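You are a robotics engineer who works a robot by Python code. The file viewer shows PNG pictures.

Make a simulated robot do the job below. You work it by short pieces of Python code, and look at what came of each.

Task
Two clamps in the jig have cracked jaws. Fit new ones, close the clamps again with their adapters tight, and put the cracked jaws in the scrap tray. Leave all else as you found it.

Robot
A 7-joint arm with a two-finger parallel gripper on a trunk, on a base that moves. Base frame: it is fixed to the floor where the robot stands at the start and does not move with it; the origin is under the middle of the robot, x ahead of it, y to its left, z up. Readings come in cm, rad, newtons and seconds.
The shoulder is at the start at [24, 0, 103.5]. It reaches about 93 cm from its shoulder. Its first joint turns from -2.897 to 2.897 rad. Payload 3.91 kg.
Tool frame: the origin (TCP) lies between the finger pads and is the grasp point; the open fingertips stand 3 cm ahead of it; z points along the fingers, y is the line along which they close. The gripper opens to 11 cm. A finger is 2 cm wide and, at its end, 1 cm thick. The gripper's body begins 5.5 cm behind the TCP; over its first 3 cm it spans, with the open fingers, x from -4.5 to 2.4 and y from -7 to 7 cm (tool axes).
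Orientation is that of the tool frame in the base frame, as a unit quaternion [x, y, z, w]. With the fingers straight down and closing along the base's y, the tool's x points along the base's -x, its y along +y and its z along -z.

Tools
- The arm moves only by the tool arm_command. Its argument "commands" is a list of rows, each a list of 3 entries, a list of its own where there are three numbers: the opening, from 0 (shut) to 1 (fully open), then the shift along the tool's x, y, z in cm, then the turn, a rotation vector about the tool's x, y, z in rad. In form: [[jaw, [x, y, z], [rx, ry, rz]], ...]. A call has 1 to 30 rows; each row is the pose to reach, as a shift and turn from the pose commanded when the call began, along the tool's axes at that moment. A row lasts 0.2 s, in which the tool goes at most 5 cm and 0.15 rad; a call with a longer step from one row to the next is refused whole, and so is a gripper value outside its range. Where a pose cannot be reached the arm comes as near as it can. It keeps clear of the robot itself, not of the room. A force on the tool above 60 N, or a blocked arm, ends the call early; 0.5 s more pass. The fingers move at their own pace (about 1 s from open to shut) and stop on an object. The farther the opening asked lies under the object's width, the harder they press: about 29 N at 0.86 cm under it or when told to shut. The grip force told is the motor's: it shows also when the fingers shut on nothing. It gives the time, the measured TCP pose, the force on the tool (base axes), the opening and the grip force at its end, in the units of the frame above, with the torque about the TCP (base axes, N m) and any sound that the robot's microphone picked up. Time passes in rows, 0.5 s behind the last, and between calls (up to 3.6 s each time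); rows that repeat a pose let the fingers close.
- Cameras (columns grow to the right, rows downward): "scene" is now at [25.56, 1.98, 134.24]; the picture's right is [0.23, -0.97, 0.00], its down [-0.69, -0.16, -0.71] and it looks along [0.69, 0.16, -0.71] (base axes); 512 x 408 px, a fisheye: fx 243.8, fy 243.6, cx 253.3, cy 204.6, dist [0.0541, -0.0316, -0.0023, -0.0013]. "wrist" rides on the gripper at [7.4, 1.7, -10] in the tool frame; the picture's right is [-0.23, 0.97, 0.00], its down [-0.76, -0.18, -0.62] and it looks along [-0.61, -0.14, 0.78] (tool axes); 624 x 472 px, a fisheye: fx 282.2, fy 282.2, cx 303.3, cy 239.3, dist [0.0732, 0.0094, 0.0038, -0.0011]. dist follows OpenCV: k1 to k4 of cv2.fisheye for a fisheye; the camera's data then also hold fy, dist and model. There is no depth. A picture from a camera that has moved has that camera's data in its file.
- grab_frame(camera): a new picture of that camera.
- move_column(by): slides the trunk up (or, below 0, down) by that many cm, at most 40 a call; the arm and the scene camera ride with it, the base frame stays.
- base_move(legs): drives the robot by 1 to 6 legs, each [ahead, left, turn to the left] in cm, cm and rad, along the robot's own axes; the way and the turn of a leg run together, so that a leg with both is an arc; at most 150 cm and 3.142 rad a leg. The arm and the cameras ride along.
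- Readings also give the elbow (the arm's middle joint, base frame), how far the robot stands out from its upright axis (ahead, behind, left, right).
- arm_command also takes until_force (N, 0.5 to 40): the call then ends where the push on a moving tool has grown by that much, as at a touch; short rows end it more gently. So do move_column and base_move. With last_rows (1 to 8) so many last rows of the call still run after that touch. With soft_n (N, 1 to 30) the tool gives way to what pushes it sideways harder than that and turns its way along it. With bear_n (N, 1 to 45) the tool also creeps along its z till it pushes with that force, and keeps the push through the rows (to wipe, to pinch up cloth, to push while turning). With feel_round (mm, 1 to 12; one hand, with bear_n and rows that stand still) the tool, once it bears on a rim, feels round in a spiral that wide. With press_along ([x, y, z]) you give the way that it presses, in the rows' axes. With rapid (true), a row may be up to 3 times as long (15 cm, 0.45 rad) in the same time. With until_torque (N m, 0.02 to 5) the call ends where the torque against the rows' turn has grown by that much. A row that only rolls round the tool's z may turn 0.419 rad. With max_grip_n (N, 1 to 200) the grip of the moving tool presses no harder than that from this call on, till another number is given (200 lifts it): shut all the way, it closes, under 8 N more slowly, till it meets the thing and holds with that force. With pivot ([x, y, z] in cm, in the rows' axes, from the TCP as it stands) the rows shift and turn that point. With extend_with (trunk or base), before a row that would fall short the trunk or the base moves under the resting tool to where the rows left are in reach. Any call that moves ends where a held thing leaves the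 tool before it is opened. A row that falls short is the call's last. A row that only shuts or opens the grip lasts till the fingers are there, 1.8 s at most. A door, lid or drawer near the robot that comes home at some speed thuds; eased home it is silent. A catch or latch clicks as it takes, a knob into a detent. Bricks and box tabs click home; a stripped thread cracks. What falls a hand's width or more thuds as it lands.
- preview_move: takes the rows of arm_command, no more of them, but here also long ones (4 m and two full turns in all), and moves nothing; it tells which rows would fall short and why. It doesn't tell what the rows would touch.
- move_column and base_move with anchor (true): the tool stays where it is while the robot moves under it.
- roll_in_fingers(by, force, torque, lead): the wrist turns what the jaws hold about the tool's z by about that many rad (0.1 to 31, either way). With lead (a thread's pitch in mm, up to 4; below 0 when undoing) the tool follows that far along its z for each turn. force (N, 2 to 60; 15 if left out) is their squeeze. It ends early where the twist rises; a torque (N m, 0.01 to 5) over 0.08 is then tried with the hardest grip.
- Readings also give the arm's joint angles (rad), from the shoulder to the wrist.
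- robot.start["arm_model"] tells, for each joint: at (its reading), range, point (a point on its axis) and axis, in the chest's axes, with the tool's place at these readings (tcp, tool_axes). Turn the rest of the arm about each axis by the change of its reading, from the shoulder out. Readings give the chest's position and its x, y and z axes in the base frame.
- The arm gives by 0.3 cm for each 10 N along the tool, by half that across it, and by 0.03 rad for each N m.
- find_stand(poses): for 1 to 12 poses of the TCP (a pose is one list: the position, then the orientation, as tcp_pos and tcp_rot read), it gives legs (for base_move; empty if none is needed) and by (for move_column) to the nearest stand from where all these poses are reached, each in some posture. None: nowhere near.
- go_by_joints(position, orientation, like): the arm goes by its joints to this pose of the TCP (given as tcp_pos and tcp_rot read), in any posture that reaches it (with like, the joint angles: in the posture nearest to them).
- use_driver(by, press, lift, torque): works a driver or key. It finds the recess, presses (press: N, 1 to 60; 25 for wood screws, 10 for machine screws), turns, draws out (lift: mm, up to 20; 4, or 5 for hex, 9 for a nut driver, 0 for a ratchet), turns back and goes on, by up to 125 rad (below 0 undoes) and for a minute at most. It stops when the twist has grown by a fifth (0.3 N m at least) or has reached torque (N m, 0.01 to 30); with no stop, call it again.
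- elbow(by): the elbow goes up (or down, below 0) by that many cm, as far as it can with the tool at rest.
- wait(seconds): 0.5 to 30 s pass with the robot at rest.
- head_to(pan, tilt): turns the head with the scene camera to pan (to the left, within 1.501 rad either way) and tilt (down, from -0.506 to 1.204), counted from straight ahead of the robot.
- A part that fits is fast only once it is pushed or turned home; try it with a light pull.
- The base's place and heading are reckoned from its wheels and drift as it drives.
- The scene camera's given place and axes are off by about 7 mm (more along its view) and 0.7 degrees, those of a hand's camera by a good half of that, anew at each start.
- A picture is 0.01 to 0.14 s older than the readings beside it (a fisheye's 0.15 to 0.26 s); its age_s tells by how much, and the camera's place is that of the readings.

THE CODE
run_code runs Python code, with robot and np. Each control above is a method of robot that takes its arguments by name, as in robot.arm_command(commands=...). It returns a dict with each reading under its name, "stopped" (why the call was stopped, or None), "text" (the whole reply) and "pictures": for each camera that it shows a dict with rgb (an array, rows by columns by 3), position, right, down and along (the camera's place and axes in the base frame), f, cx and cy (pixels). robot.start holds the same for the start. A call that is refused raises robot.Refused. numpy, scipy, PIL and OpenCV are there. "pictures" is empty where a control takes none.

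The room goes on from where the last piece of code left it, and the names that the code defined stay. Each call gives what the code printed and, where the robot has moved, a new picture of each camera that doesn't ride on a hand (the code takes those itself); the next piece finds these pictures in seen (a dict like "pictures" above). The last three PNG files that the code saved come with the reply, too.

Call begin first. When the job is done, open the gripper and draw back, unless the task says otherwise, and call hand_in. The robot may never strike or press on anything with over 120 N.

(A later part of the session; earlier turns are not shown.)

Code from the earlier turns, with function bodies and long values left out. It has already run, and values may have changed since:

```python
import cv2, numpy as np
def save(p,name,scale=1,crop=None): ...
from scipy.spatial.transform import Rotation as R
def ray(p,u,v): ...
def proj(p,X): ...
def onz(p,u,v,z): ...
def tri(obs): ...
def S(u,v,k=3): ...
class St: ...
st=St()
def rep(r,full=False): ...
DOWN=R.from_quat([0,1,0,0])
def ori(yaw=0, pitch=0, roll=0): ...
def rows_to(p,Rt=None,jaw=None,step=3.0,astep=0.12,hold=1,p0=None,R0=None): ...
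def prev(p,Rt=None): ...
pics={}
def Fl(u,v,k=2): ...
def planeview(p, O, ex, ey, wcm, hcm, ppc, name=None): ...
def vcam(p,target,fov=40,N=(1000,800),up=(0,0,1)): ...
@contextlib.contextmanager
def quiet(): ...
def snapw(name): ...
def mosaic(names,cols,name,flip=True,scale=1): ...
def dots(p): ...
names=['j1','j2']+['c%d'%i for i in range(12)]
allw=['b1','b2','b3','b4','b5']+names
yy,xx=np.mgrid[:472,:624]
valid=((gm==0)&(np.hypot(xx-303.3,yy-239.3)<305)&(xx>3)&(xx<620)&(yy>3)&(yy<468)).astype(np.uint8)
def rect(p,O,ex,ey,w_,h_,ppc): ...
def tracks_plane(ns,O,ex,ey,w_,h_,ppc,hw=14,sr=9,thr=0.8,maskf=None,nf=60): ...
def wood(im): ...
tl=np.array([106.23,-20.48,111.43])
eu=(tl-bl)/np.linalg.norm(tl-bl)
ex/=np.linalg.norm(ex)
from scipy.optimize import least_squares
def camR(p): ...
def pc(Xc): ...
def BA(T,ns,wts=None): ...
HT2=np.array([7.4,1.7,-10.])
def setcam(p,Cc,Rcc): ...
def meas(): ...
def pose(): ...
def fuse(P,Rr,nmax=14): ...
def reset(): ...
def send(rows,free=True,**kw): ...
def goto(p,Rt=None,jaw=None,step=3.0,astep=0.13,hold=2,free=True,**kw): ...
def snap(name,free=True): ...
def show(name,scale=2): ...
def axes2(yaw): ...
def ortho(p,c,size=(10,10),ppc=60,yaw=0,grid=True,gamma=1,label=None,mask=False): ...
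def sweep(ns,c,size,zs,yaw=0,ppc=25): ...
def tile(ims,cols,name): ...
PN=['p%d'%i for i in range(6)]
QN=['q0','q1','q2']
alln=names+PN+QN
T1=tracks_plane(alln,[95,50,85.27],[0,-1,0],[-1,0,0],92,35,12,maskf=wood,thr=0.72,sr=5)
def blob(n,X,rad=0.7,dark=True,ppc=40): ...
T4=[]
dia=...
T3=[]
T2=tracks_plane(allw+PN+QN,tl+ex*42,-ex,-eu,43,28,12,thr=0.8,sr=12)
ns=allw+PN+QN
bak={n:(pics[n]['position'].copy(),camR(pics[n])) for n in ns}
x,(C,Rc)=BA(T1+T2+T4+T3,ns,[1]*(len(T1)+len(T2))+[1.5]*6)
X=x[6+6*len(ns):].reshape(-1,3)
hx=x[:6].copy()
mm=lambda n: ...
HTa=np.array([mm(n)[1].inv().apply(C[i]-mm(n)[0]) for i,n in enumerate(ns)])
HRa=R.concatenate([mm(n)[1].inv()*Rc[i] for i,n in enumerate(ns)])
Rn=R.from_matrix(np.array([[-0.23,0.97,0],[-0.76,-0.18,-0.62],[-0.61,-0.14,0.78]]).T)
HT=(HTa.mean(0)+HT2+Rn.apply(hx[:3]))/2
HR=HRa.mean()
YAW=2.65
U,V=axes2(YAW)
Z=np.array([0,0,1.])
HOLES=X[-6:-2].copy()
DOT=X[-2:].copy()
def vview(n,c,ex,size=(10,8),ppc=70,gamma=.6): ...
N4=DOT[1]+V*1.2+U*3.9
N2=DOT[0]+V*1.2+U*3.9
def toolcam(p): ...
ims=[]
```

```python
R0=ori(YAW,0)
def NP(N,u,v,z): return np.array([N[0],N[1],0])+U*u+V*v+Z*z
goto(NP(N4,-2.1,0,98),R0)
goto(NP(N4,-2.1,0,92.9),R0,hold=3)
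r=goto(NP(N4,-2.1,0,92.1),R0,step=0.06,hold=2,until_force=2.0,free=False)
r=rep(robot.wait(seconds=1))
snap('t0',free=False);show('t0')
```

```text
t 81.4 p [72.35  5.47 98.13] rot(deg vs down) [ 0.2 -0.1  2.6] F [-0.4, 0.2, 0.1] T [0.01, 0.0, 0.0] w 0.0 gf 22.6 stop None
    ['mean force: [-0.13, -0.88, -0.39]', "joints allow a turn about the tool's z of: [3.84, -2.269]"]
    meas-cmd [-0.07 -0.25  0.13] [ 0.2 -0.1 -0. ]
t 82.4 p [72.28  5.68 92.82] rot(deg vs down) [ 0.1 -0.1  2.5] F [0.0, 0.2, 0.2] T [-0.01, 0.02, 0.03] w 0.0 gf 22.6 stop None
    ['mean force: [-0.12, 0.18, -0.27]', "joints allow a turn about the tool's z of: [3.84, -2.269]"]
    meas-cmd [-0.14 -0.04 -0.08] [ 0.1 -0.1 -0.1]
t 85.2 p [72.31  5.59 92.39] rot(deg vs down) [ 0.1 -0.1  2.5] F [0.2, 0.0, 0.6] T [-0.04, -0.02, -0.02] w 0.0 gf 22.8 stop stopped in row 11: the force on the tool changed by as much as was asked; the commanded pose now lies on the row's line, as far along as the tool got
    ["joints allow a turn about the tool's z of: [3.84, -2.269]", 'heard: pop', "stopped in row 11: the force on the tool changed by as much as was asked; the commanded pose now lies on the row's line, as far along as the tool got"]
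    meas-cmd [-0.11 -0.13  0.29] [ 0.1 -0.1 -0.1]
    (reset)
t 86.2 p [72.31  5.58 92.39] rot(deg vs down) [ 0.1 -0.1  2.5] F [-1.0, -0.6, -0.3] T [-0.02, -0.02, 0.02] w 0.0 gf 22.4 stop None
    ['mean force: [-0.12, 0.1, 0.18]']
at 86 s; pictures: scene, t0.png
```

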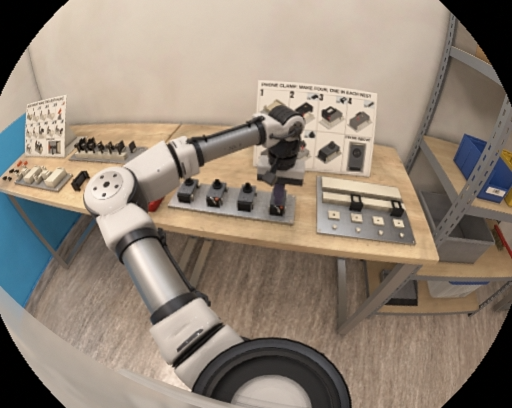

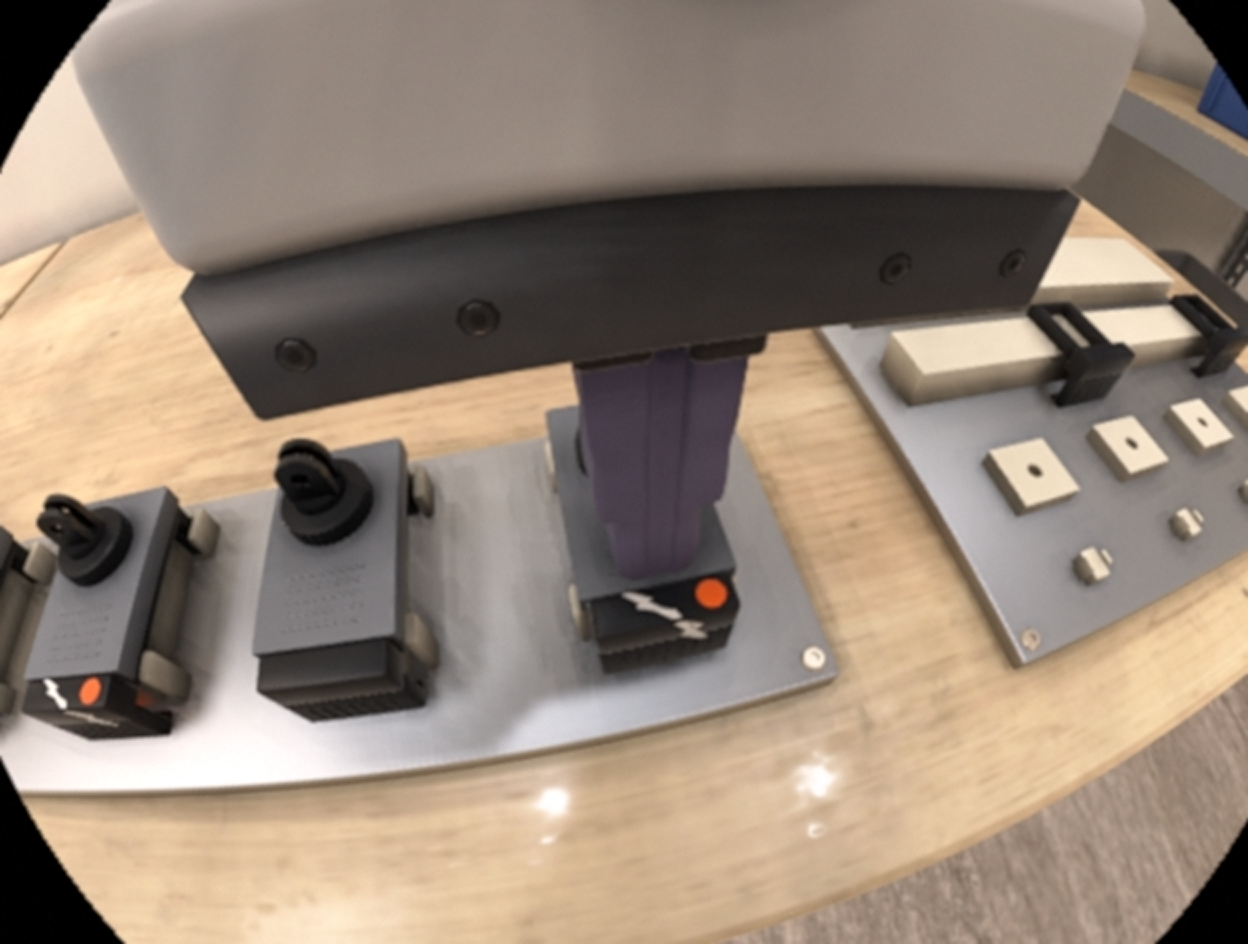

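```python
ZT=85.05;MO=np.array([100,55,ZT]);MP=14;MW,MH=100,40
ex_,ey_=np.array([0,-1.,0]),np.array([-1.,0,0])
valid0=valid.copy()
gm2=np.zeros((472,624),np.uint8); cv2.fillPoly(gm2,[np.array([Fl(*q) for q in [(0,0),(1248,0),(1160,0),(1090,200),(1050,310),(875,335),(620,365),(250,430),(180,300),(55,60)]]).round().astype(np.int32)],1)
valid=((gm2==0)&(np.hypot(xx-303.3,yy-239.3)<305)&(xx>3)&(xx<620)&(yy>3)&(yy<468)).astype(np.uint8)
def tabimg(p):
    im,m=rect(p,MO,ex_,ey_,MW,MH,MP);m=m&wood(im)
    g=cv2.cvtColor(im,cv2.COLOR_RGB2GRAY).astype(np.float32);m=cv2.erode(m,np.ones((5,5),np.uint8));mf=m.astype(np.float32)
    lo=cv2.GaussianBlur(g*mf,(0,0),5)/(cv2.GaussianBlur(mf,(0,0),5)+1e-3)
    return (cv2.GaussianBlur(g,(0,0),.8)/(lo+1)-1)*mf*100,m
acc=[];wt=[]
Xg,Yg=np.meshgrid(np.arange(MW*MP)/MP,np.arange(MH*MP)/MP);PG=MO+Xg[...,None]*ex_+Yg[...,None]*ey_
for n in alln:
    g,m=tabimg(pics[n]);d=PG-pics[n]['position'];dist=np.linalg.norm(d,axis=-1)
    acc.append(g);wt.append(m*(abs(d[...,2])/dist**2)**3)
acc=np.array(acc);wt=np.array(wt)
med=np.nanmedian(np.where(wt>0,acc,np.nan),0);wt=wt*(abs(acc-np.nan_to_num(med))<5)
MAP=((acc*wt).sum(0)/(wt.sum(0)+1e-12)).astype(np.float32);MM=((wt>0).sum(0)>=2).astype(np.uint8)
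# leave out the plates, tray, board and the floor
uu=(PG-N4)@U;vv=(PG-N4)@V
MM[(uu>-6.8)&(uu<5.8)&(vv>-5.5)&(vv<46)]=0;MM[(uu>-8.5)&(uu<19)&(vv>-42)&(vv<-11.2)]=0;MM[(PG[...,0]>90.5)&(PG[...,1]<20)]=0;MM[uu<-12]=0
MM=cv2.morphologyEx(MM,cv2.MORPH_CLOSE,np.ones((5,5),np.uint8))
HW=15;ME=cv2.erode(MM,np.ones((2*HW+1,2*HW+1),np.uint8));b=HW+12;ME[:b]=0;ME[-b:]=0;ME[:,:b]=0;ME[:,-b:]=0
FE=cv2.goodFeaturesToTrack(MAP,500,0.002,12,mask=ME,blockSize=21)[:,0].astype(int)
vis=np.clip(128+MAP*MM*12,0,255).astype(np.uint8);vis=cv2.cvtColor(vis,cv2.COLOR_GRAY2RGB)
for q in FE: cv2.circle(vis,tuple(map(int,q)),2,(255,0,0),-1)
save(vis,'m1.png')
def loc(name,apply=True,verbose=True,sr=6):
    p=pics[name];g,m=tabimg(p);m=cv2.erode(m,np.ones((2*HW+3,2*HW+3),np.uint8));Xs=[];uv=[];Ws=[]
    for x_,y_ in FE:
        if not m[y_,x_]: continue
        res=cv2.matchTemplate(g[y_-HW-sr:y_+HW+sr+1,x_-HW-sr:x_+HW+sr+1].astype(np.float32),MAP[y_-HW:y_+HW+1,x_-HW:x_+HW+1],cv2.TM_CCOEFF_NORMED)
        j,i=np.unravel_index(res.argmax(),res.shape)
        if res[j,i]<.6 or min(i,j)==0 or max(i,j)==2*sr: continue
        Hh=-np.array([[res[j,i-1]-2*res[j,i]+res[j,i+1],(res[j+1,i+1]+res[j-1,i-1]-res[j-1,i+1]-res[j+1,i-1])/4],[0,res[j-1,i]-2*res[j,i]+res[j+1,i]]]);Hh[1,0]=Hh[0,1]
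        if np.linalg.eigvalsh(Hh)[0]<=2e-3: continue
        d=np.linalg.solve(Hh,[(res[j,i+1]-res[j,i-1])/2,(res[j+1,i]-res[j-1,i])/2])
        if abs(d).max()>1: continue
        Xs.append(MO+ex_*x_/MP+ey_*y_/MP);uv.append(proj(p,MO+ex_*(x_+i-sr+d[0])/MP+ey_*(y_+j-sr+d[1])/MP)[0])
    if len(Xs)<12: print('loc: too few',len(Xs));return None
    Xs=np.array(Xs);uv=np.array(uv);R0_=camR(p)*HR.inv();P0=p['position']-R0_.apply(HT)
    def f(z):
        Rt=R.from_rotvec(z[3:]*.01)*R0_;Cc=P0+z[:3]+Rt.apply(HT)
        e=(pc((Rt*HR).inv().apply(Xs-Cc))-uv)/.3;n=np.linalg.norm(e,axis=1,keepdims=True)+1e-9
        return np.r_[(e/n*np.sqrt(4*np.log1p(n**2/4))).ravel(),z[:3]/.15,z[3:]/.3]
    s_=least_squares(f,np.zeros(6));z=s_.x;sd=np.sqrt(np.diag(np.linalg.inv(s_.jac.T@s_.jac)))
    Rt=R.from_rotvec(z[3:]*.01)*R0_;P=P0+z[:3]
    if verbose: print('loc',name,len(Xs),'dP',z[:3].round(2),'dR',np.degrees(z[3:]*.01).round(2),'sd',sd[:3].round(3),'P',P.round(2),'rot',np.degrees((Rt*DOWN.inv()).as_rotvec()).round(2))
    if apply: setcam(p,P+Rt.apply(HT),Rt*HR);p['tcp']=(P,Rt)
    return P,Rt
for n in ['f0','f1','f2','f3','t0']: loc(n)
```

```text
code20:18: RuntimeWarning: All-NaN slice encountered
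  med=np.nanmedian(np.where(wt>0,acc,np.nan),0);wt=wt*(abs(acc-np.nan_to_num(med))<5)
loc f0 274 dP [-0.11 -0.02  0.1 ] dR [ 0.15 -0.07  0.02] sd [0.013 0.007 0.005] P [ 83.88  19.98 101.1 ] rot [ 0.17 -0.09  2.67]
loc f1 273 dP [-0.1  -0.02  0.11] dR [ 0.15 -0.04  0.02] sd [0.014 0.007 0.005] P [ 83.89  19.99 101.1 ] rot [ 0.17 -0.07  2.67]
loc f2 281 dP [-0.02 -0.    0.09] dR [ 0.13 -0.05  0.02] sd [0.013 0.008 0.005] P [ 83.98  19.99 101.1 ] rot [ 0.15 -0.08  2.67]
loc f3 294 dP [-0.02 -0.01  0.08] dR [ 0.14 -0.04  0.02] sd [0.012 0.007 0.005] P [ 83.99  19.99 101.1 ] rot [ 0.16 -0.06  2.67]
loc t0 126 dP [-0.01  0.06  0.  ] dR [-0.07 -0.03  0.04] sd [0.006 0.006 0.005] P [72.41  5.71 92.39] rot [ 0.07 -0.13  2.65]
at 86 s; pictures: m1.png
```

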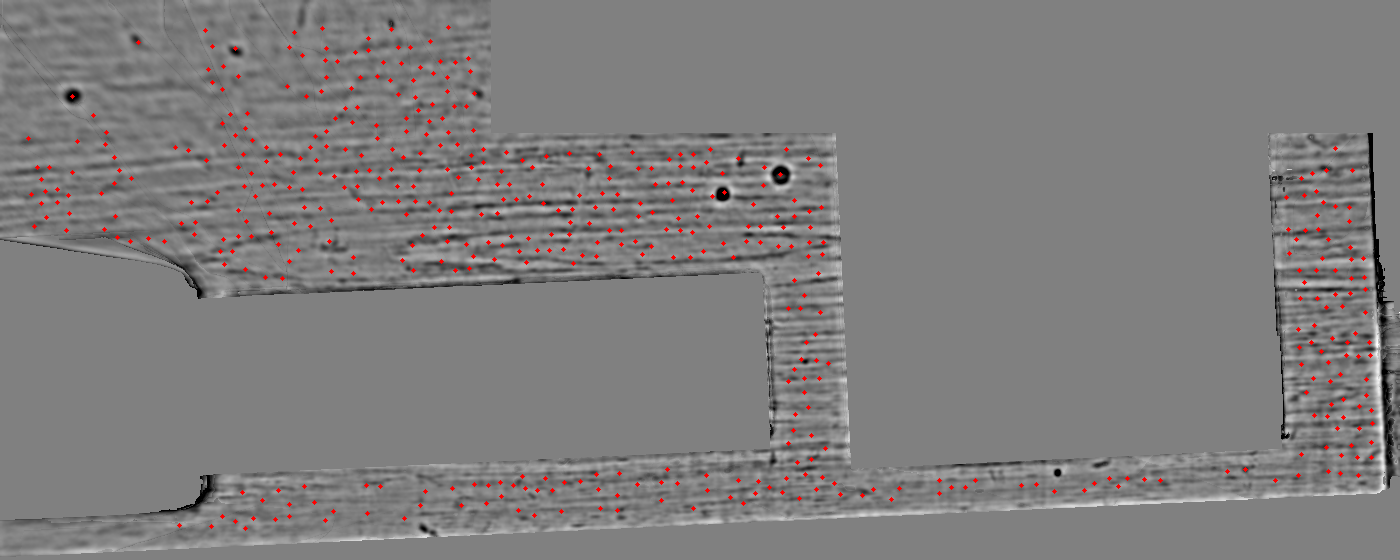

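```python
def sync(name='tmp',verbose=True):
    snap(name,free=False);o=loc(name,verbose=False)
    if o is None: return
    if verbose: print('sync',name,'loc-belief',(o[0]-st.cp).round(2),np.degrees((o[1]*st.cR.inv()).as_rotvec()).round(2))
    st.cp,st.cR=o[0].copy(),o[1];st.n=40
def fuse(P,Rr,nmax=40):
    st.n=min(st.n+1,nmax);g=1/st.n
    st.cp=st.cp+g*(P-st.cp); st.cR=R.from_rotvec(g*(Rr*st.cR.inv()).as_rotvec())*st.cR
def look(name):
    snap(name,free=False);return loc(name)
def J(w): return float(np.clip(w/11.0,0,1))
def precise(P,Rt,name='tmp',tol=0.03,n=3,**kw):
    for i in range(n):
        with quiet(): r=goto(P,Rt,hold=3,**kw)
        if r['stopped']: print('STOP',r['stopped']);return r
        sync(name)
        if np.linalg.norm(st.cp-P)<tol and (st.cR*Rt.inv()).magnitude()<0.003: break
    rep(r);return r
goto(pose()[0]+Z*4,step=1)
A4=NP(N4,1.09,0.02,0)
goto(A4+Z*96.5,ori(YAW-90),jaw=J(4.2))
precise(A4+Z*94,ori(YAW-90))
precise(A4+Z*92.52,ori(YAW-90),'a0',step=.5)
print(st.r['joint angles'])
save(vcam(pics['a0'],A4+Z*90,40,(900,700))['rgb'],'m1.png')
```

```text
t 87.6 p [72.61  5.82 96.28] rot(deg vs down) [ 0.1 -0.1  2.5] F [1.1, 0.7, 0.0] T [0.0, -0.06, -0.02] w 0.0 gf 23.0 stop None
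    ['mean force: [-0.46, -0.1, -0.11]', "joints allow a turn about the tool's z of: [3.84, -2.269]"]
    meas-cmd [ 0.3   0.23 -0.11] [0. 0. 0.]
t 90.7 p [75.73  6.08 96.58] rot(deg vs down) [ -0.5   0.3 -87.4] F [-0.1, -0.1, 0.8] T [0.02, -0.01, 0.01] w 4.2 gf 0.1 stop None
    ['mean force: [0.68, 0.22, 0.17]', "joints allow a turn about the tool's z of: [2.094, -3.84]"]
    meas-cmd [0.12 0.2  0.08] [-0.2  0.5 -0.1]
sync tmp loc-belief [-0.01  0.06  0.05] [-0.16 -0.05  0.02]
sync tmp loc-belief [ 0.01 -0.   -0.06] [-0.22 -0.02  0.05]
sync tmp loc-belief [ 0.02 -0.01  0.02] [0.25 0.1  0.06]
t 93.4 p [75.61  5.97 94.06] rot(deg vs down) [  0.3   0.3 -87.2] F [0.3, -0.2, 0.4] T [0.0, -0.02, -0.02] w 4.2 gf 0.1 stop None
    ['mean force: [0.25, 0.46, 0.18]', "joints allow a turn about the tool's z of: [2.094, -3.84]"]
sync a0 loc-belief [-0.06 -0.1  -0.03] [-0.25 -0.    0.06]
sync a0 loc-belief [0.02 0.04 0.08] [0.22 0.13 0.1 ]
sync a0 loc-belief [ 0.04 -0.02 -0.02] [-0.18  0.01 -0.34]
t 96.5 p [75.54  5.88 92.38] rot(deg vs down) [  0.    0.  -87.6] F [-1.0, -0.3, 0.4] T [0.01, 0.02, -0.02] w 4.2 gf 0.0 stop None
    ['mean force: [0.01, 0.29, 0.37]', "joints allow a turn about the tool's z of: [2.094, -3.84]"]
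[-0.965, 1.662, 1.407, 1.698, -1.682, -1.723, 0.78]
at 97 s; pictures: scene, m1.png
```

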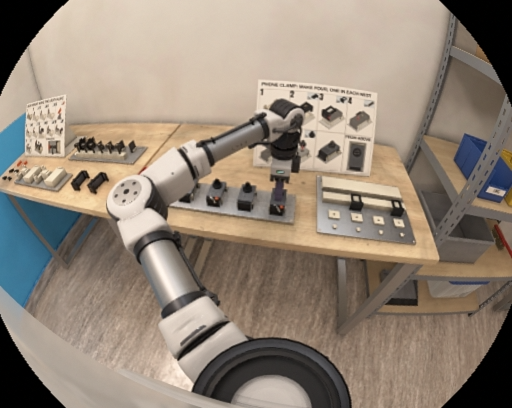

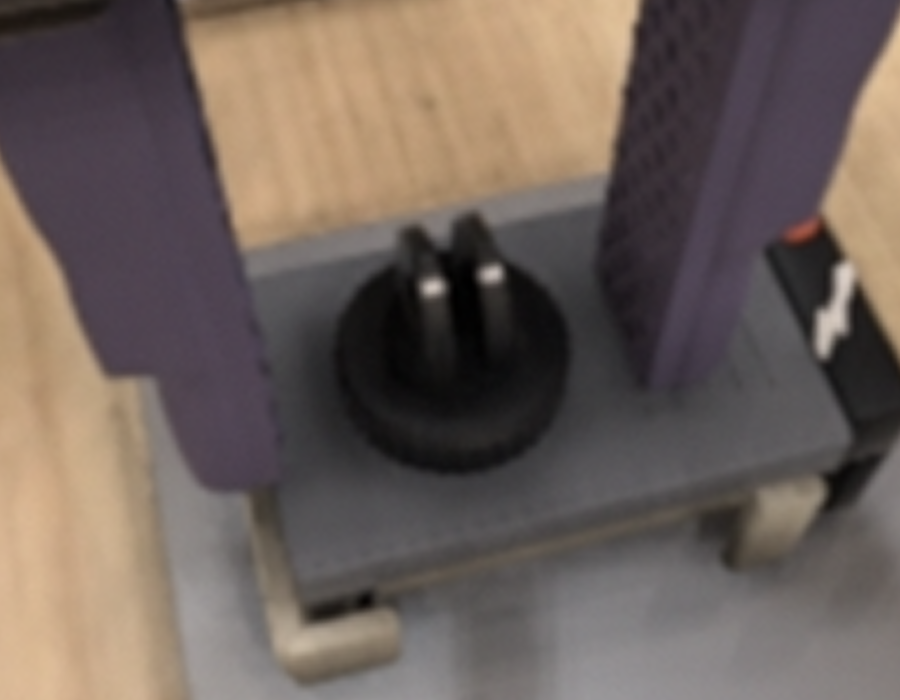

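```python
def grip(j,n=None,hold=6):
    kw={} if n is None else dict(max_grip_n=n)
    return send([[j,[0,0,0],[0,0,0]]]*hold,free=False,**kw)
def short(r):
    print('t',r['time'],'p',r['tcp_pos'],'F',r.get('mean force',r['contact_force']),'T',r['torque'],'w',r['grip_width'],'gf',r['gripper_force'],'stop',r['stopped'],[l for l in r['text'].split('\n') if 'heard' in l])
grip(0,30)
print(st.r.keys())
for k in (3,6,10,20):
    with quiet(): r=goto(A4+Z*(92.52+0.127*k/360),ori(YAW-90+k),astep=0.03,free=False)
    short(r)
look('a1');save(vcam(pics['a1'],A4+Z*90,50,(900,700))['rgb'],'m1.png')
```

```text
t 98.7 p [75.53  5.88 92.39] rot(deg vs down) [  0.    0.1 -87.6] F [0.1, 0.6, -0.4] T [0.0, 0.01, -0.01] w 2.66 gf 29.4 stop None
    ['mean force: [0.09, 0.12, 0.33]', "joints allow a turn about the tool's z of: [2.094, -3.84]", 'heard: snap']
    meas-cmd [-0.11  0.02 -0.11] [0.3 0.1 0.1]
dict_keys(['stopped', 'text', 'time', 'tcp_pos', 'tcp_rot', 'contact_force', 'mean force', 'torque', 'grip_width', 'gripper_force', 'joint angles', 'elbow', "joints allow a turn about the tool's z of", 'trunk travel left (down, up)', 'robot x, y, heading', 'stands out', 'chest position', 'chest axes', 'head pan, tilt', 'heard', 'pictures'])
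t 99.6 p [75.51, 5.9, 92.39] F [-0.43, 0.03, -0.03] T [0.01, 0.04, -0.14] w 2.66 gf 29.0 stop None []
t 100.5 p [75.5, 5.9, 92.39] F [-0.1, -0.39, 0.53] T [-0.02, 0.03, -0.12] w 2.66 gf 29.0 stop None []
t 101.6 p [75.49, 5.9, 92.39] F [-0.4, 0.15, 0.11] T [0.02, -0.05, -0.11] w 2.66 gf 28.3 stop None []
t 103.3 p [75.57, 5.91, 92.54] F [0.51, 0.44, 2.26] T [0.01, 0.05, -0.08] w 2.66 gf 29.0 stop None []
loc a1 103 dP [ 0.06 -0.01 -0.05] dR [ 0.02 -0.11 -0.08] sd [0.008 0.007 0.004] P [75.57  5.9  92.5 ] rot [  0.07  -0.12 -67.32]
at 103 s; pictures: scene, m1.png
```

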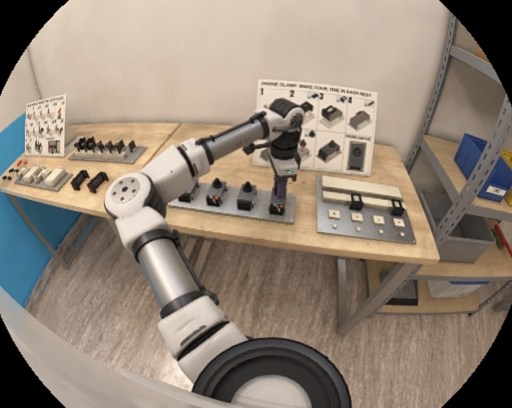

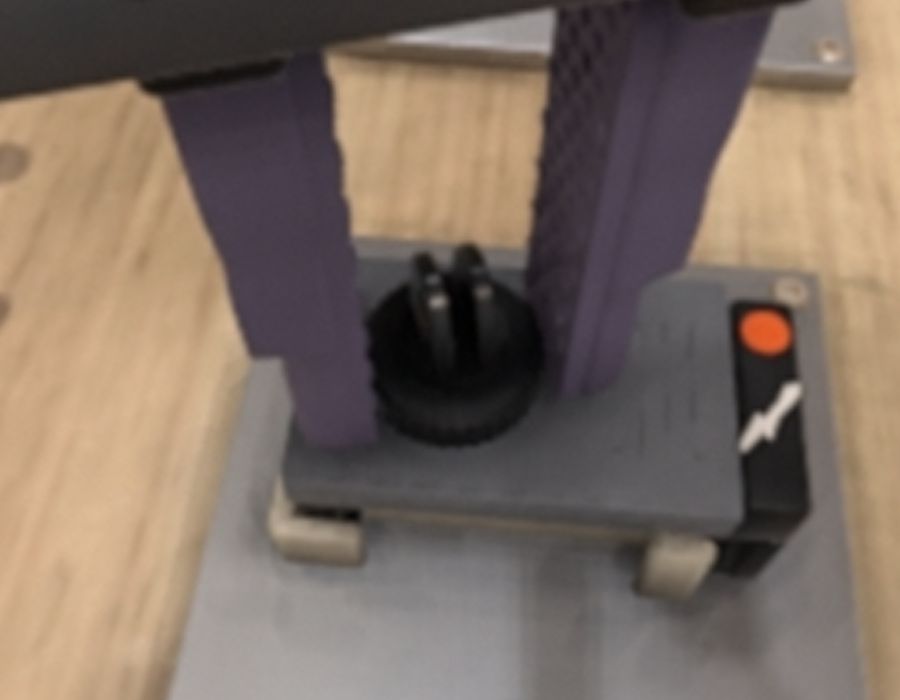

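```python
LEAD=0.127
def rows_screw(A,z0,y0,y1,jaw,dstep=14,lead=LEAD):
    p0,Rr=pose();n=int(np.ceil(abs(y1-y0)/dstep));rows=[]
    for i in range(1,n+1):
        y=y0+(y1-y0)*i/n;P=A+Z*(z0+lead*(y-y0)/360)
        e=(Rr.inv()*ori(YAW+y)).as_rotvec()
        rows.append([jaw,Rr.inv().apply(P-p0).tolist(),e.tolist()])
    return rows
def turn(A,z0,y0,y1,jaw,dstep=14,lead=LEAD,**kw):
    # in parts of at most 90 degrees
    n=int(np.ceil(abs(y1-y0)/90.01))
    for i in range(n):
        a,b=y0+(y1-y0)*i/n,y0+(y1-y0)*(i+1)/n
        rows=rows_screw(A,z0+lead*(a-y0)/360,a,b,jaw,dstep,lead)
        with quiet(): r=send(rows+[rows[-1]]*2,free=False,**kw)
        short(r)
        if r['stopped']: break
    return r
turned=20
turn(A4,92.52+LEAD*turned/360,-70,90,0);turned=180
look('a2')
def restroke(A,z,yfrom,yto):
    with quiet():
        grip(J(3.7),hold=3)
        turn(A,z,yfrom,yto,J(3.7),dstep=22,lead=0)
        r=grip(0,hold=4)
    short(r)
restroke(A4,92.52+LEAD*turned/360,90,-90)
turn(A4,92.52+LEAD*turned/360,-90,90,0);turned=360
look('a3')
tile([vview(n,N4+Z*90+U*1.09,U,(8,6),90) for n in ['q1','a2','a3']],2,'m1.png')
```

```text
t 105.0 p [75.59, 5.89, 92.57] F [-1.14, -0.12, 0.1] T [-0.01, 0.03, -0.03] w 2.66 gf 29.4 stop None []
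t 106.7 p [75.61, 5.83, 92.49] F [0.67, -3.75, 0.12] T [-0.13, -0.01, -0.02] w 2.66 gf 29.2 stop None []
loc a2 99 dP [-0.01  0.04  0.02] dR [ 0.02  0.06 -0.36] sd [0.007 0.008 0.006] P [75.59  5.9  92.56] rot [-0.21  0.13 92.61]
t 112.3 p [75.65, 5.8, 92.47] F [-0.2, -0.03, -0.12] T [-0.01, 0.01, 0.01] w 2.67 gf 28.8 stop None []
t 114.2 p [75.66, 5.75, 92.51] F [-1.27, -0.35, 0.34] T [-0.03, 0.02, -0.02] w 2.67 gf 28.6 stop None []
t 116.1 p [75.68, 5.74, 92.54] F [0.5, -3.17, 0.35] T [-0.13, 0.02, 0.03] w 2.67 gf 29.1 stop None []
loc a3 98 dP [-0.07  0.07  0.02] dR [ 0.21  0.05 -0.5 ] sd [0.007 0.008 0.006] P [75.59  5.85 92.59] rot [ 0.06 -0.19 92.62]
at 116 s; pictures: scene, m1.png
```

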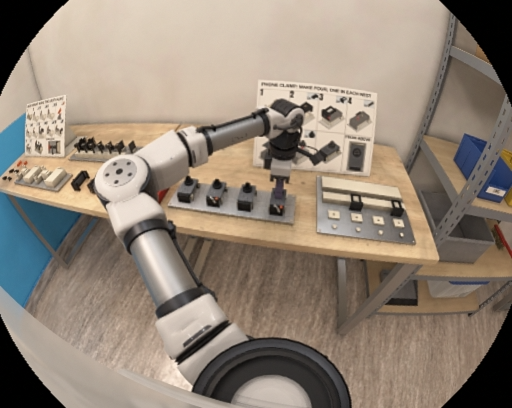

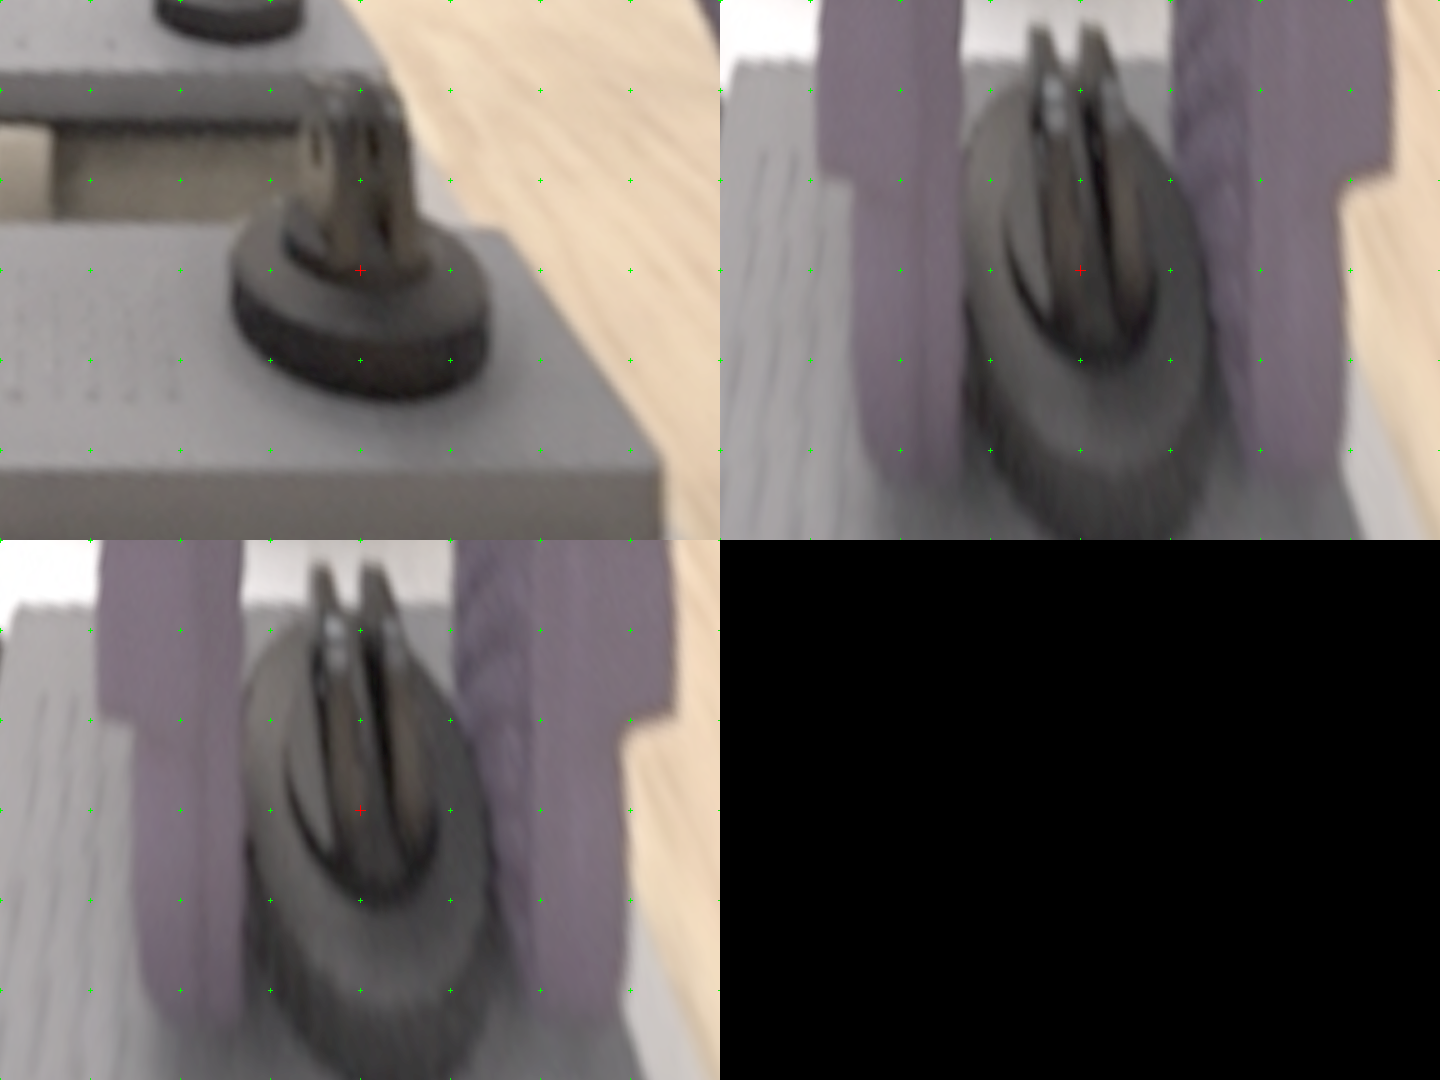

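```python
A4=A4+np.array([0,-0.04,0])
def dotpos(n,X,z=89.39):
    for c,a in dots(pics[n]):
        P=onz(pics[n],*c,z)
        if np.linalg.norm(P[:2]-X[:2])<1 and a>30: return P
def undo_stroke(A,z0,turned,dot,tag,test=True):
    restroke(A,z0+LEAD*turned/360,90,-90)
    turn(A,z0+LEAD*turned/360,-90,90,0);turned+=180
    z=z0+LEAD*turned/360
    with quiet(): look(tag+'a')
    print('turned',turned,'dot',dotpos(tag+'a',dot),'tcp',pics[tag+'a']['tcp'][0])
    if test:
        with quiet(): r=goto(A+Z*(z+0.22),ori(YAW+90),step=.08,free=False,hold=3)
        short(r)
        with quiet(): look(tag+'b')
        print('   lifted: dot',dotpos(tag+'b',dot),'tcp',pics[tag+'b']['tcp'][0])
    return turned
turned=undo_stroke(A4,92.52,turned,DOT[1],'a4',test=False)
turned=undo_stroke(A4,92.52,turned,DOT[1],'a5')
tile([ortho(n,N4+Z*89.39,(9,11),70,YAW,gamma=.7) for n in ['a5a','a5b']],2,'m1.png')
```

```text
t 122.0 p [75.69, 5.84, 92.67] F [-0.35, -0.11, 0.45] T [0.02, 0.0, 0.02] w 2.66 gf 28.6 stop None []
t 124.0 p [75.69, 5.83, 92.72] F [-1.3, 0.06, -0.49] T [-0.03, 0.04, -0.03] w 2.66 gf 28.8 stop None []
t 126.1 p [75.64, 5.79, 92.75] F [-1.24, -0.3, 1.41] T [-0.01, 0.08, -0.01] w 2.66 gf 28.4 stop None []
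turned 540 dot [70.689  4.391 89.39 ] tcp [75.582  5.863 92.677]
t 131.7 p [75.57, 5.76, 92.67] F [-0.14, 0.21, -0.05] T [0.01, 0.0, 0.0] w 2.68 gf 28.9 stop None []
t 133.6 p [75.58, 5.79, 92.71] F [0.49, -0.29, -0.08] T [-0.02, 0.02, -0.05] w 2.68 gf 28.8 stop None []
t 135.5 p [75.57, 5.96, 92.76] F [0.23, 0.07, 0.51] T [-0.03, 0.01, -0.01] w 2.68 gf 28.9 stop None []
turned 720 dot [70.703  4.425 89.39 ] tcp [75.563  5.874 92.735]
t 136.8 p [75.65, 5.98, 92.89] F [-0.58, 0.38, -1.07] T [0.01, 0.03, 0.03] w 2.68 gf 29.2 stop None []
   lifted: dot [70.668  4.518 89.39 ] tcp [75.6    5.877 92.884]
at 137 s; pictures: scene, m1.png
```

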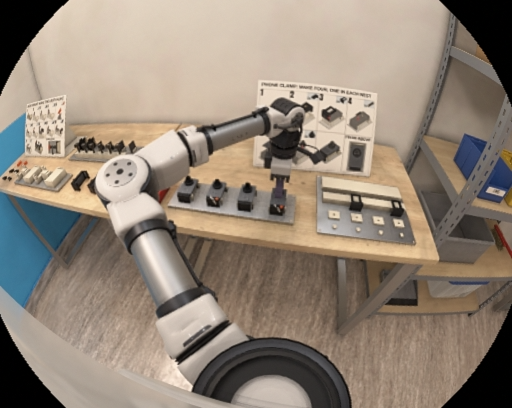

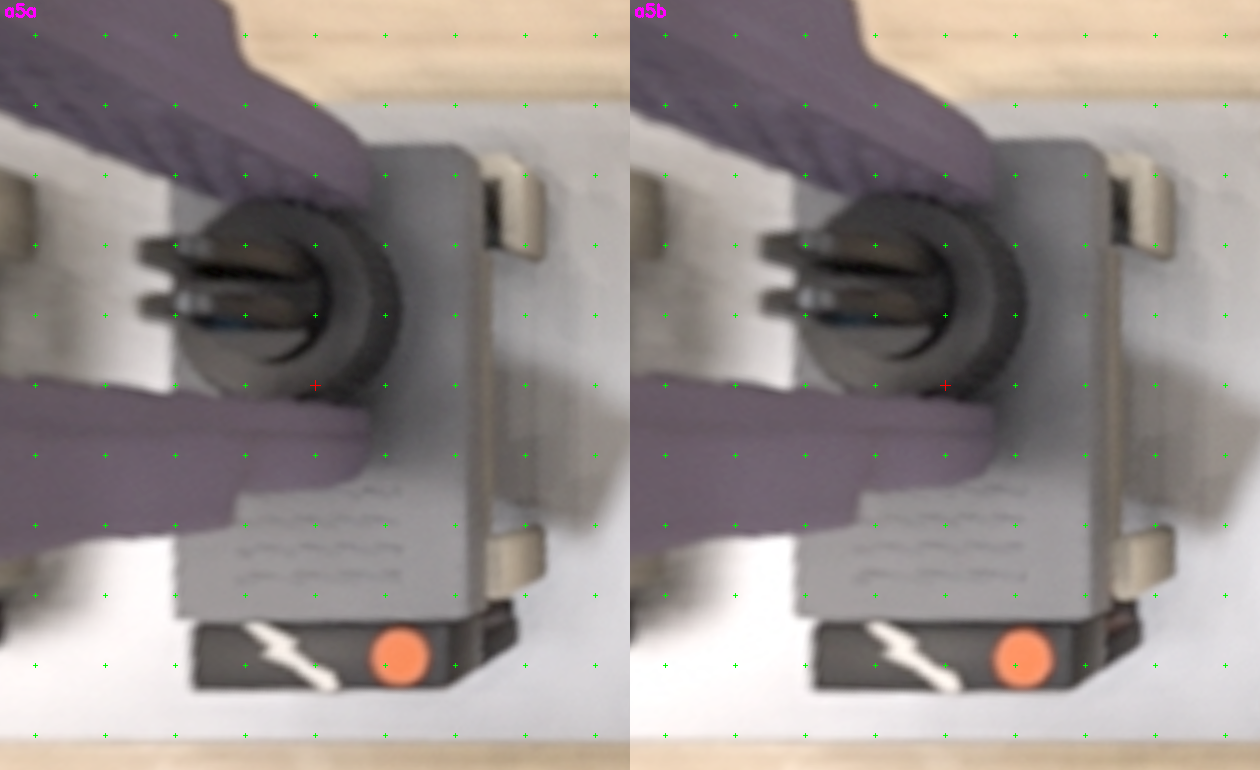

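```python
def lower(A,z0,turned):
    with quiet(): r=goto(A+Z*(z0+LEAD*turned/360),ori(YAW+90),step=.08,free=False,hold=3)
    short(r)
def undo_loop(A,z0,turned,dot,tag,n):
    for i in range(n):
        lower(A,z0,turned)
        t='%s%d'%(tag,turned+180)
        turned=undo_stroke(A,z0,turned,dot,t)
        d=(dotpos(t+'b',dot)-dotpos(t+'a',dot))@V;dz=pics[t+'b']['tcp'][0][2]-pics[t+'a']['tcp'][0][2]
        print('   shift',round(d,3),'lift',round(dz,3))
        if d<0.3*dz or dz<0.1: break
    return turned,t
turned,t=undo_loop(A4,92.52,turned,DOT[1],'a',3)
tile([ortho(n,N4+Z*89.39,(9,11),70,YAW,gamma=.7) for n in [t+'a',t+'b']],2,'m1.png')
```

```text
t 138.1 p [75.71, 5.82, 92.72] F [-0.25, -0.24, 1.09] T [-0.02, 0.01, 0.01] w 2.68 gf 28.9 stop None []
t 143.5 p [75.72, 5.85, 92.62] F [-0.51, -0.18, -0.1] T [0.0, 0.0, 0.01] w 2.66 gf 28.8 stop None []
t 145.4 p [75.64, 5.76, 92.72] F [-0.43, -0.23, -0.07] T [-0.05, 0.02, -0.04] w 2.66 gf 28.8 stop None []
t 147.3 p [75.66, 5.89, 92.76] F [-1.25, -0.62, 0.1] T [-0.02, -0.01, -0.02] w 2.66 gf 28.9 stop None []
turned 900 dot [70.679  4.469 89.39 ] tcp [75.603  5.822 92.79 ]
t 148.7 p [75.6, 5.87, 92.99] F [-0.17, -0.7, -1.02] T [-0.02, 0.0, 0.0] w 2.66 gf 29.0 stop None []
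   lifted: dot [70.606  4.658 89.39 ] tcp [75.599  5.854 93.005]
   shift 0.191 lift 0.215
t 150.0 p [75.56, 5.83, 92.74] F [0.13, 0.08, -0.17] T [0.01, -0.03, -0.04] w 2.66 gf 29.0 stop None []
t 155.7 p [75.62, 5.83, 92.82] F [0.04, -0.05, -0.13] T [0.03, -0.02, 0.0] w 2.68 gf 29.2 stop None []
t 157.6 p [75.57, 5.7, 92.65] F [0.02, 0.17, -0.08] T [0.01, 0.01, 0.01] w 2.68 gf 28.3 stop None []
t 159.7 p [75.6, 5.7, 92.67] F [-1.68, -0.25, 0.35] T [-0.04, 0.08, 0.0] w 2.68 gf 28.9 stop None []
turned 1080 dot [70.714  4.484 89.39 ] tcp [75.628  5.846 92.857]
t 160.9 p [75.64, 5.78, 92.98] F [-0.3, -0.34, -0.86] T [-0.02, 0.02, 0.01] w 2.68 gf 28.9 stop None []
   lifted: dot [70.668  4.531 89.39 ] tcp [75.577  5.842 93.006]
   shift 0.049 lift 0.149
t 162.2 p [75.66, 5.89, 92.9] F [-2.06, -0.1, 0.41] T [-0.05, 0.12, -0.04] w 2.68 gf 29.1 stop None []
t 167.8 p [75.6, 5.91, 92.88] F [-0.07, -0.25, -0.07] T [-0.02, 0.01, 0.01] w 2.67 gf 29.3 stop None []
t 169.7 p [75.56, 5.77, 92.85] F [0.02, -0.38, -0.17] T [-0.01, 0.0, 0.0] w 2.67 gf 29.2 stop None []
t 171.6 p [75.74, 5.85, 92.87] F [0.08, -0.14, 0.12] T [0.01, 0.02, -0.04] w 2.67 gf 29.2 stop None []
turned 1260 dot [70.622  4.427 89.39 ] tcp [75.607  5.912 92.864]
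t 172.9 p [75.72, 5.98, 93.13] F [0.33, -0.08, -0.55] T [-0.02, -0.01, -0.02] w 2.67 gf 29.8 stop None []
   lifted: dot [70.618  4.425 89.39 ] tcp [75.629  5.903 93.118]
   shift -0.001 lift 0.254
at 173 s; pictures: scene, m1.png
```

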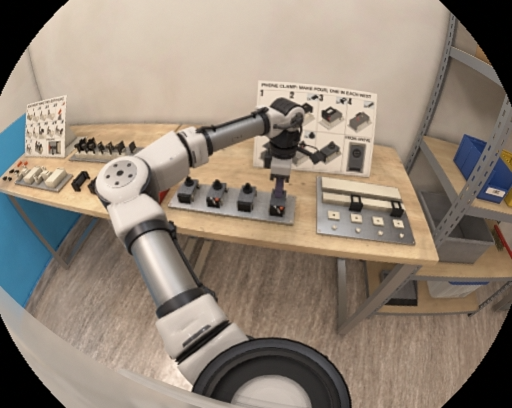

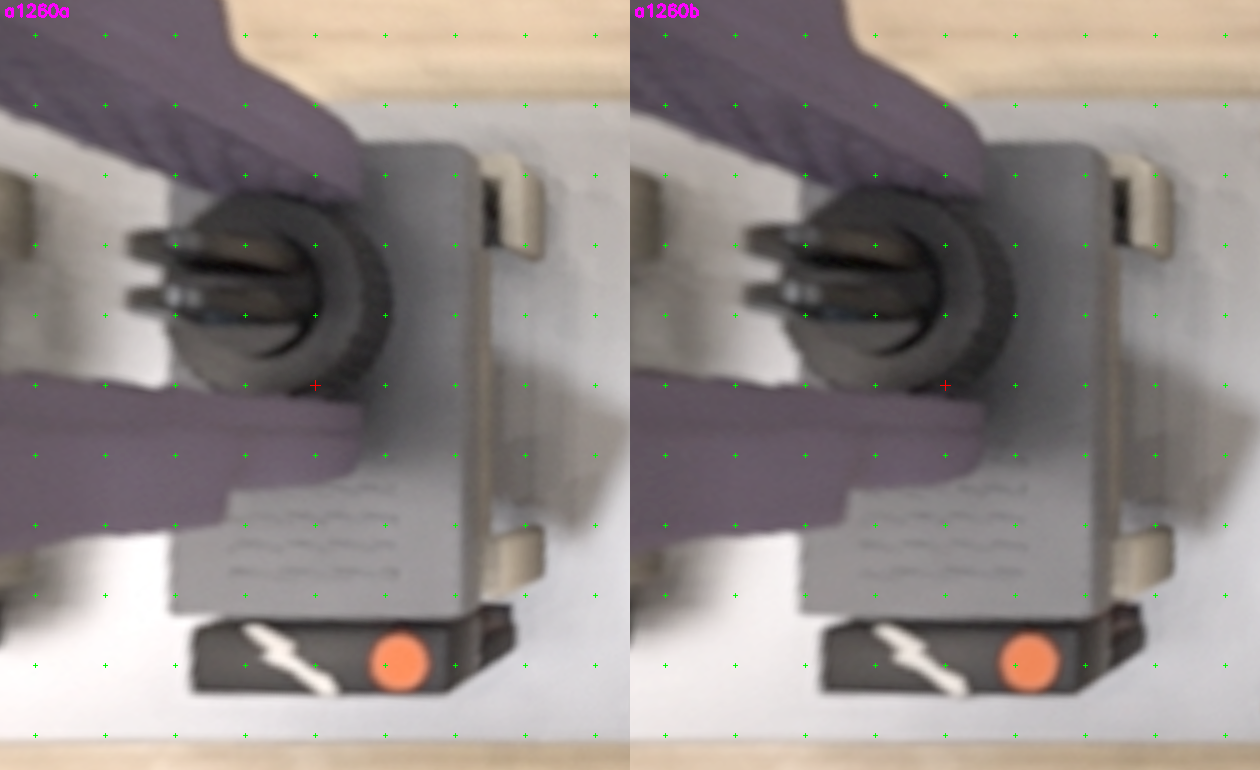

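```python
goto(A4+Z*94,ori(YAW+90),step=.2,free=False)
look('a6')
goto(A4+Z*97-V*4,ori(YAW+90),step=1.5)
sync('a7')
tile([ortho(n,N4+Z*89.39,(9,11),70,YAW,gamma=.7) for n in ['a6','a7']],2,'m1.png')
show('a7')
```

```text
t 174.4 p [75.49  5.86 93.81] rot(deg vs down) [-0.  -0.  92.6] F [-0.5, 0.8, -0.4] T [-0.03, -0.01, 0.0] w 2.67 gf 28.9 stop None
    ['mean force: [0.06, 0.18, -0.3]', "joints allow a turn about the tool's z of: [5.236, -0.698]"]
    meas-cmd [-0.12  0.02 -0.19] [ 0.   0.  -0.1]
loc a6 104 dP [-0.02  0.02  0.1 ] dR [ 0.09  0.04 -0.04] sd [0.009 0.009 0.006] P [75.52  5.92 93.97] rot [ 0.13 -0.12 92.64]
t 175.8 p [75.72  1.83 96.88] rot(deg vs down) [-0.  -0.1 92.6] F [0.8, -0.9, 0.2] T [-0.02, 0.03, 0.0] w 2.67 gf 29.1 stop None
    ['mean force: [-0.29, 0.21, -0.22]', "joints allow a turn about the tool's z of: [5.411, -0.698]"]
    meas-cmd [-0.08 -0.02 -0.12] [ 0.1 -0.1 -0.1]
sync a7 loc-belief [-0.08 -0.04 -0.06] [ 0.35 -0.    0.02]
at 176 s; pictures: scene, m1.png, a7.png
```

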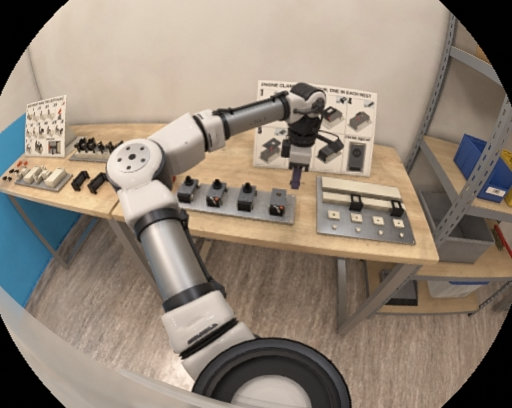

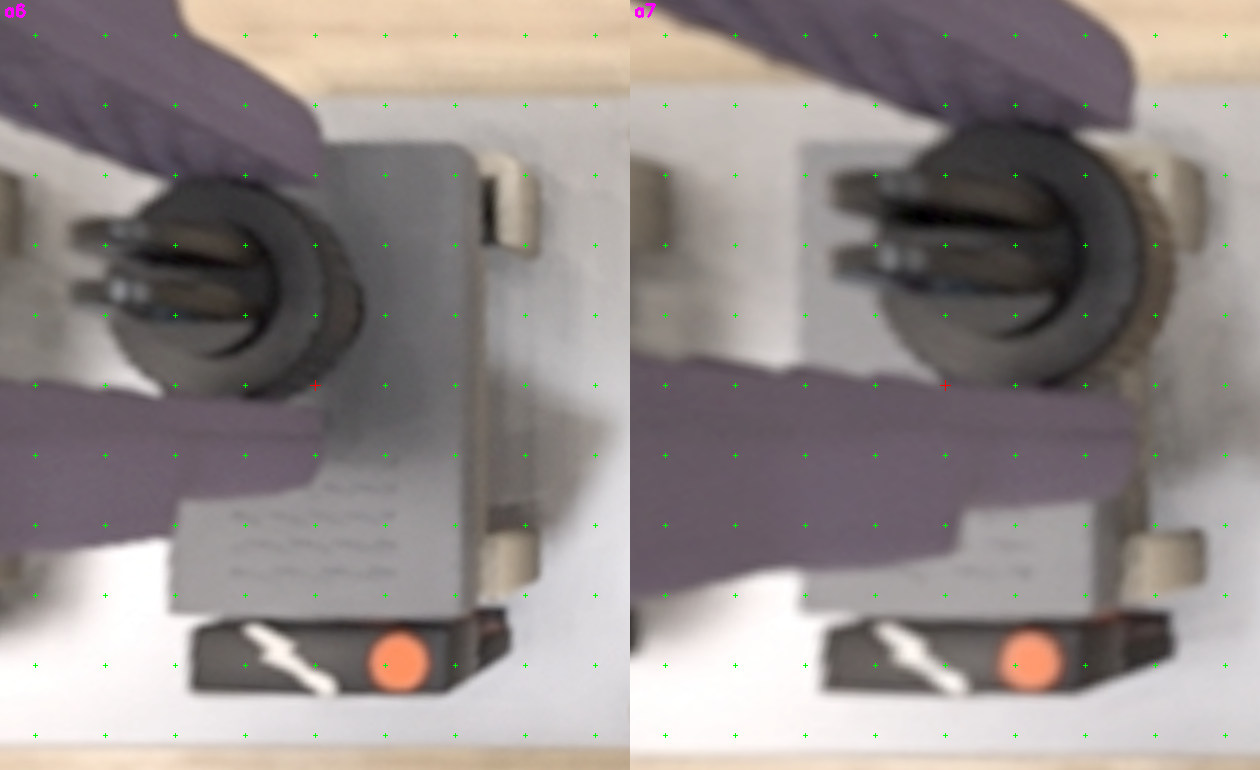

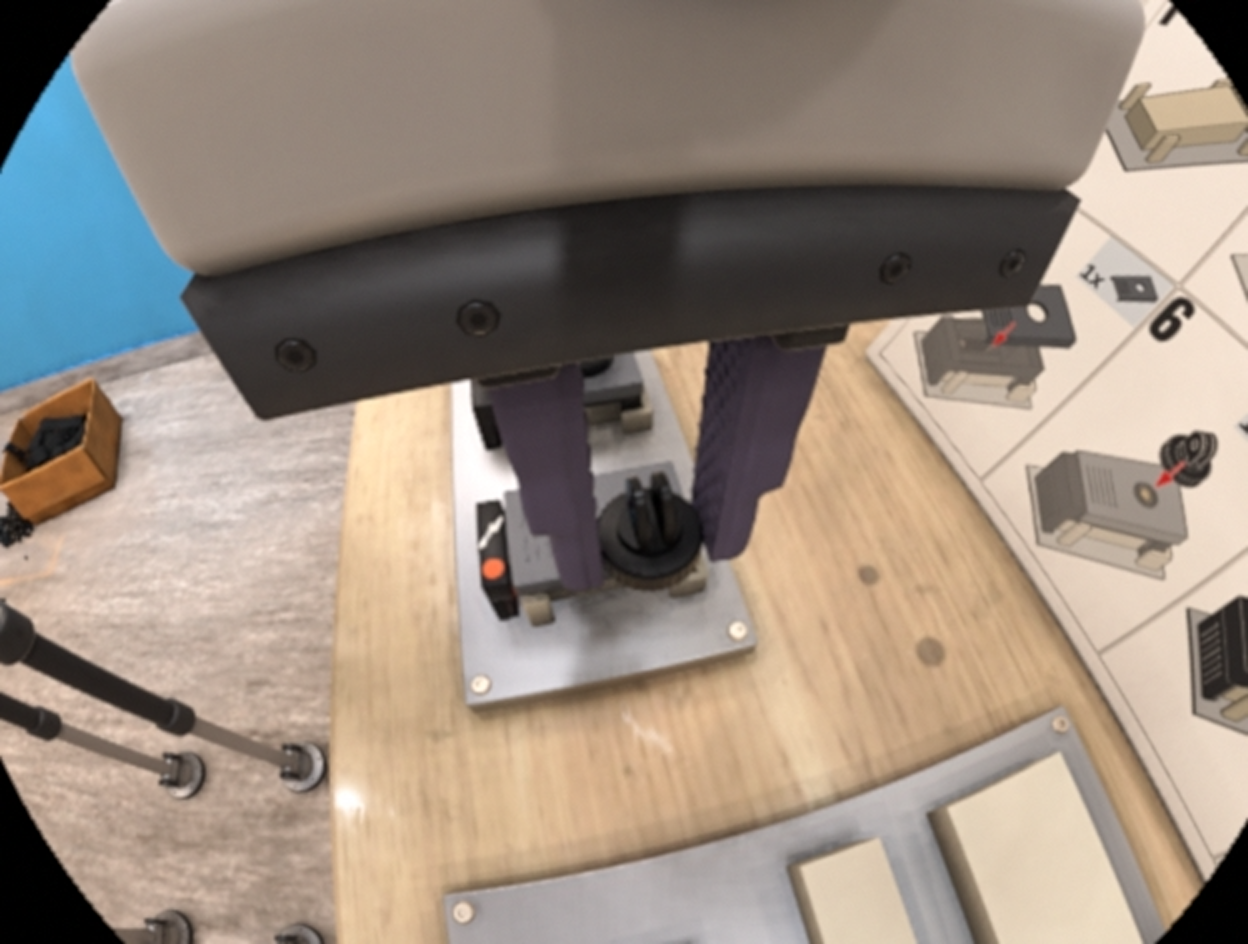

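```python
H1=HOLES[0].copy();H1[2]=0
def circ(im,c_uv,r,size,ppc,col=(255,255,0)):
    cv2.circle(im,(int(round((size[0]/2-c_uv[1])*ppc)),int(round((size[1]/2-c_uv[0])*ppc))),int(round(r*ppc)),col,1);return im
goto(H1+Z*96,ori(YAW+90))
precise(H1+Z*94,ori(YAW+90),'a8',n=1)
P=pics['a8']['tcp'][0]
tile([circ(ortho('a8',P-Z*dz,(5,5),130,YAW,gamma=.6),(0,0),1.37,(5,5),130) for dz in (2.5,3.1)]+[circ(ortho('a8',H1+Z*86.63,(5,5),130,YAW),(0,0),.35,(5,5),130)],3,'m1.png')
```

```text
t 177.3 p [ 74.03 -10.41  96.06] rot(deg vs down) [-0.4  0.3 92.8] F [-0.2, 1.0, 0.1] T [0.01, 0.04, -0.01] w 2.67 gf 28.7 stop None
    ['mean force: [-0.12, -0.55, -0.39]', "joints allow a turn about the tool's z of: [5.585, -0.349]"]
    meas-cmd [-0.    0.11  0.06] [-0.4 -0.1  0.1]
sync a8 loc-belief [ 0.16 -0.01  0.1 ] [-0.36  0.01  0.07]
t 178.1 p [ 74.13 -10.56  93.92] rot(deg vs down) [-0.3  0.1 92.6] F [-0.9, 0.3, 0.3] T [-0.05, -0.01, -0.01] w 2.67 gf 29.2 stop None
    ['mean force: [0.13, -0.16, -0.35]', "joints allow a turn about the tool's z of: [5.585, -0.349]"]
at 178 s; pictures: scene, m1.png
```

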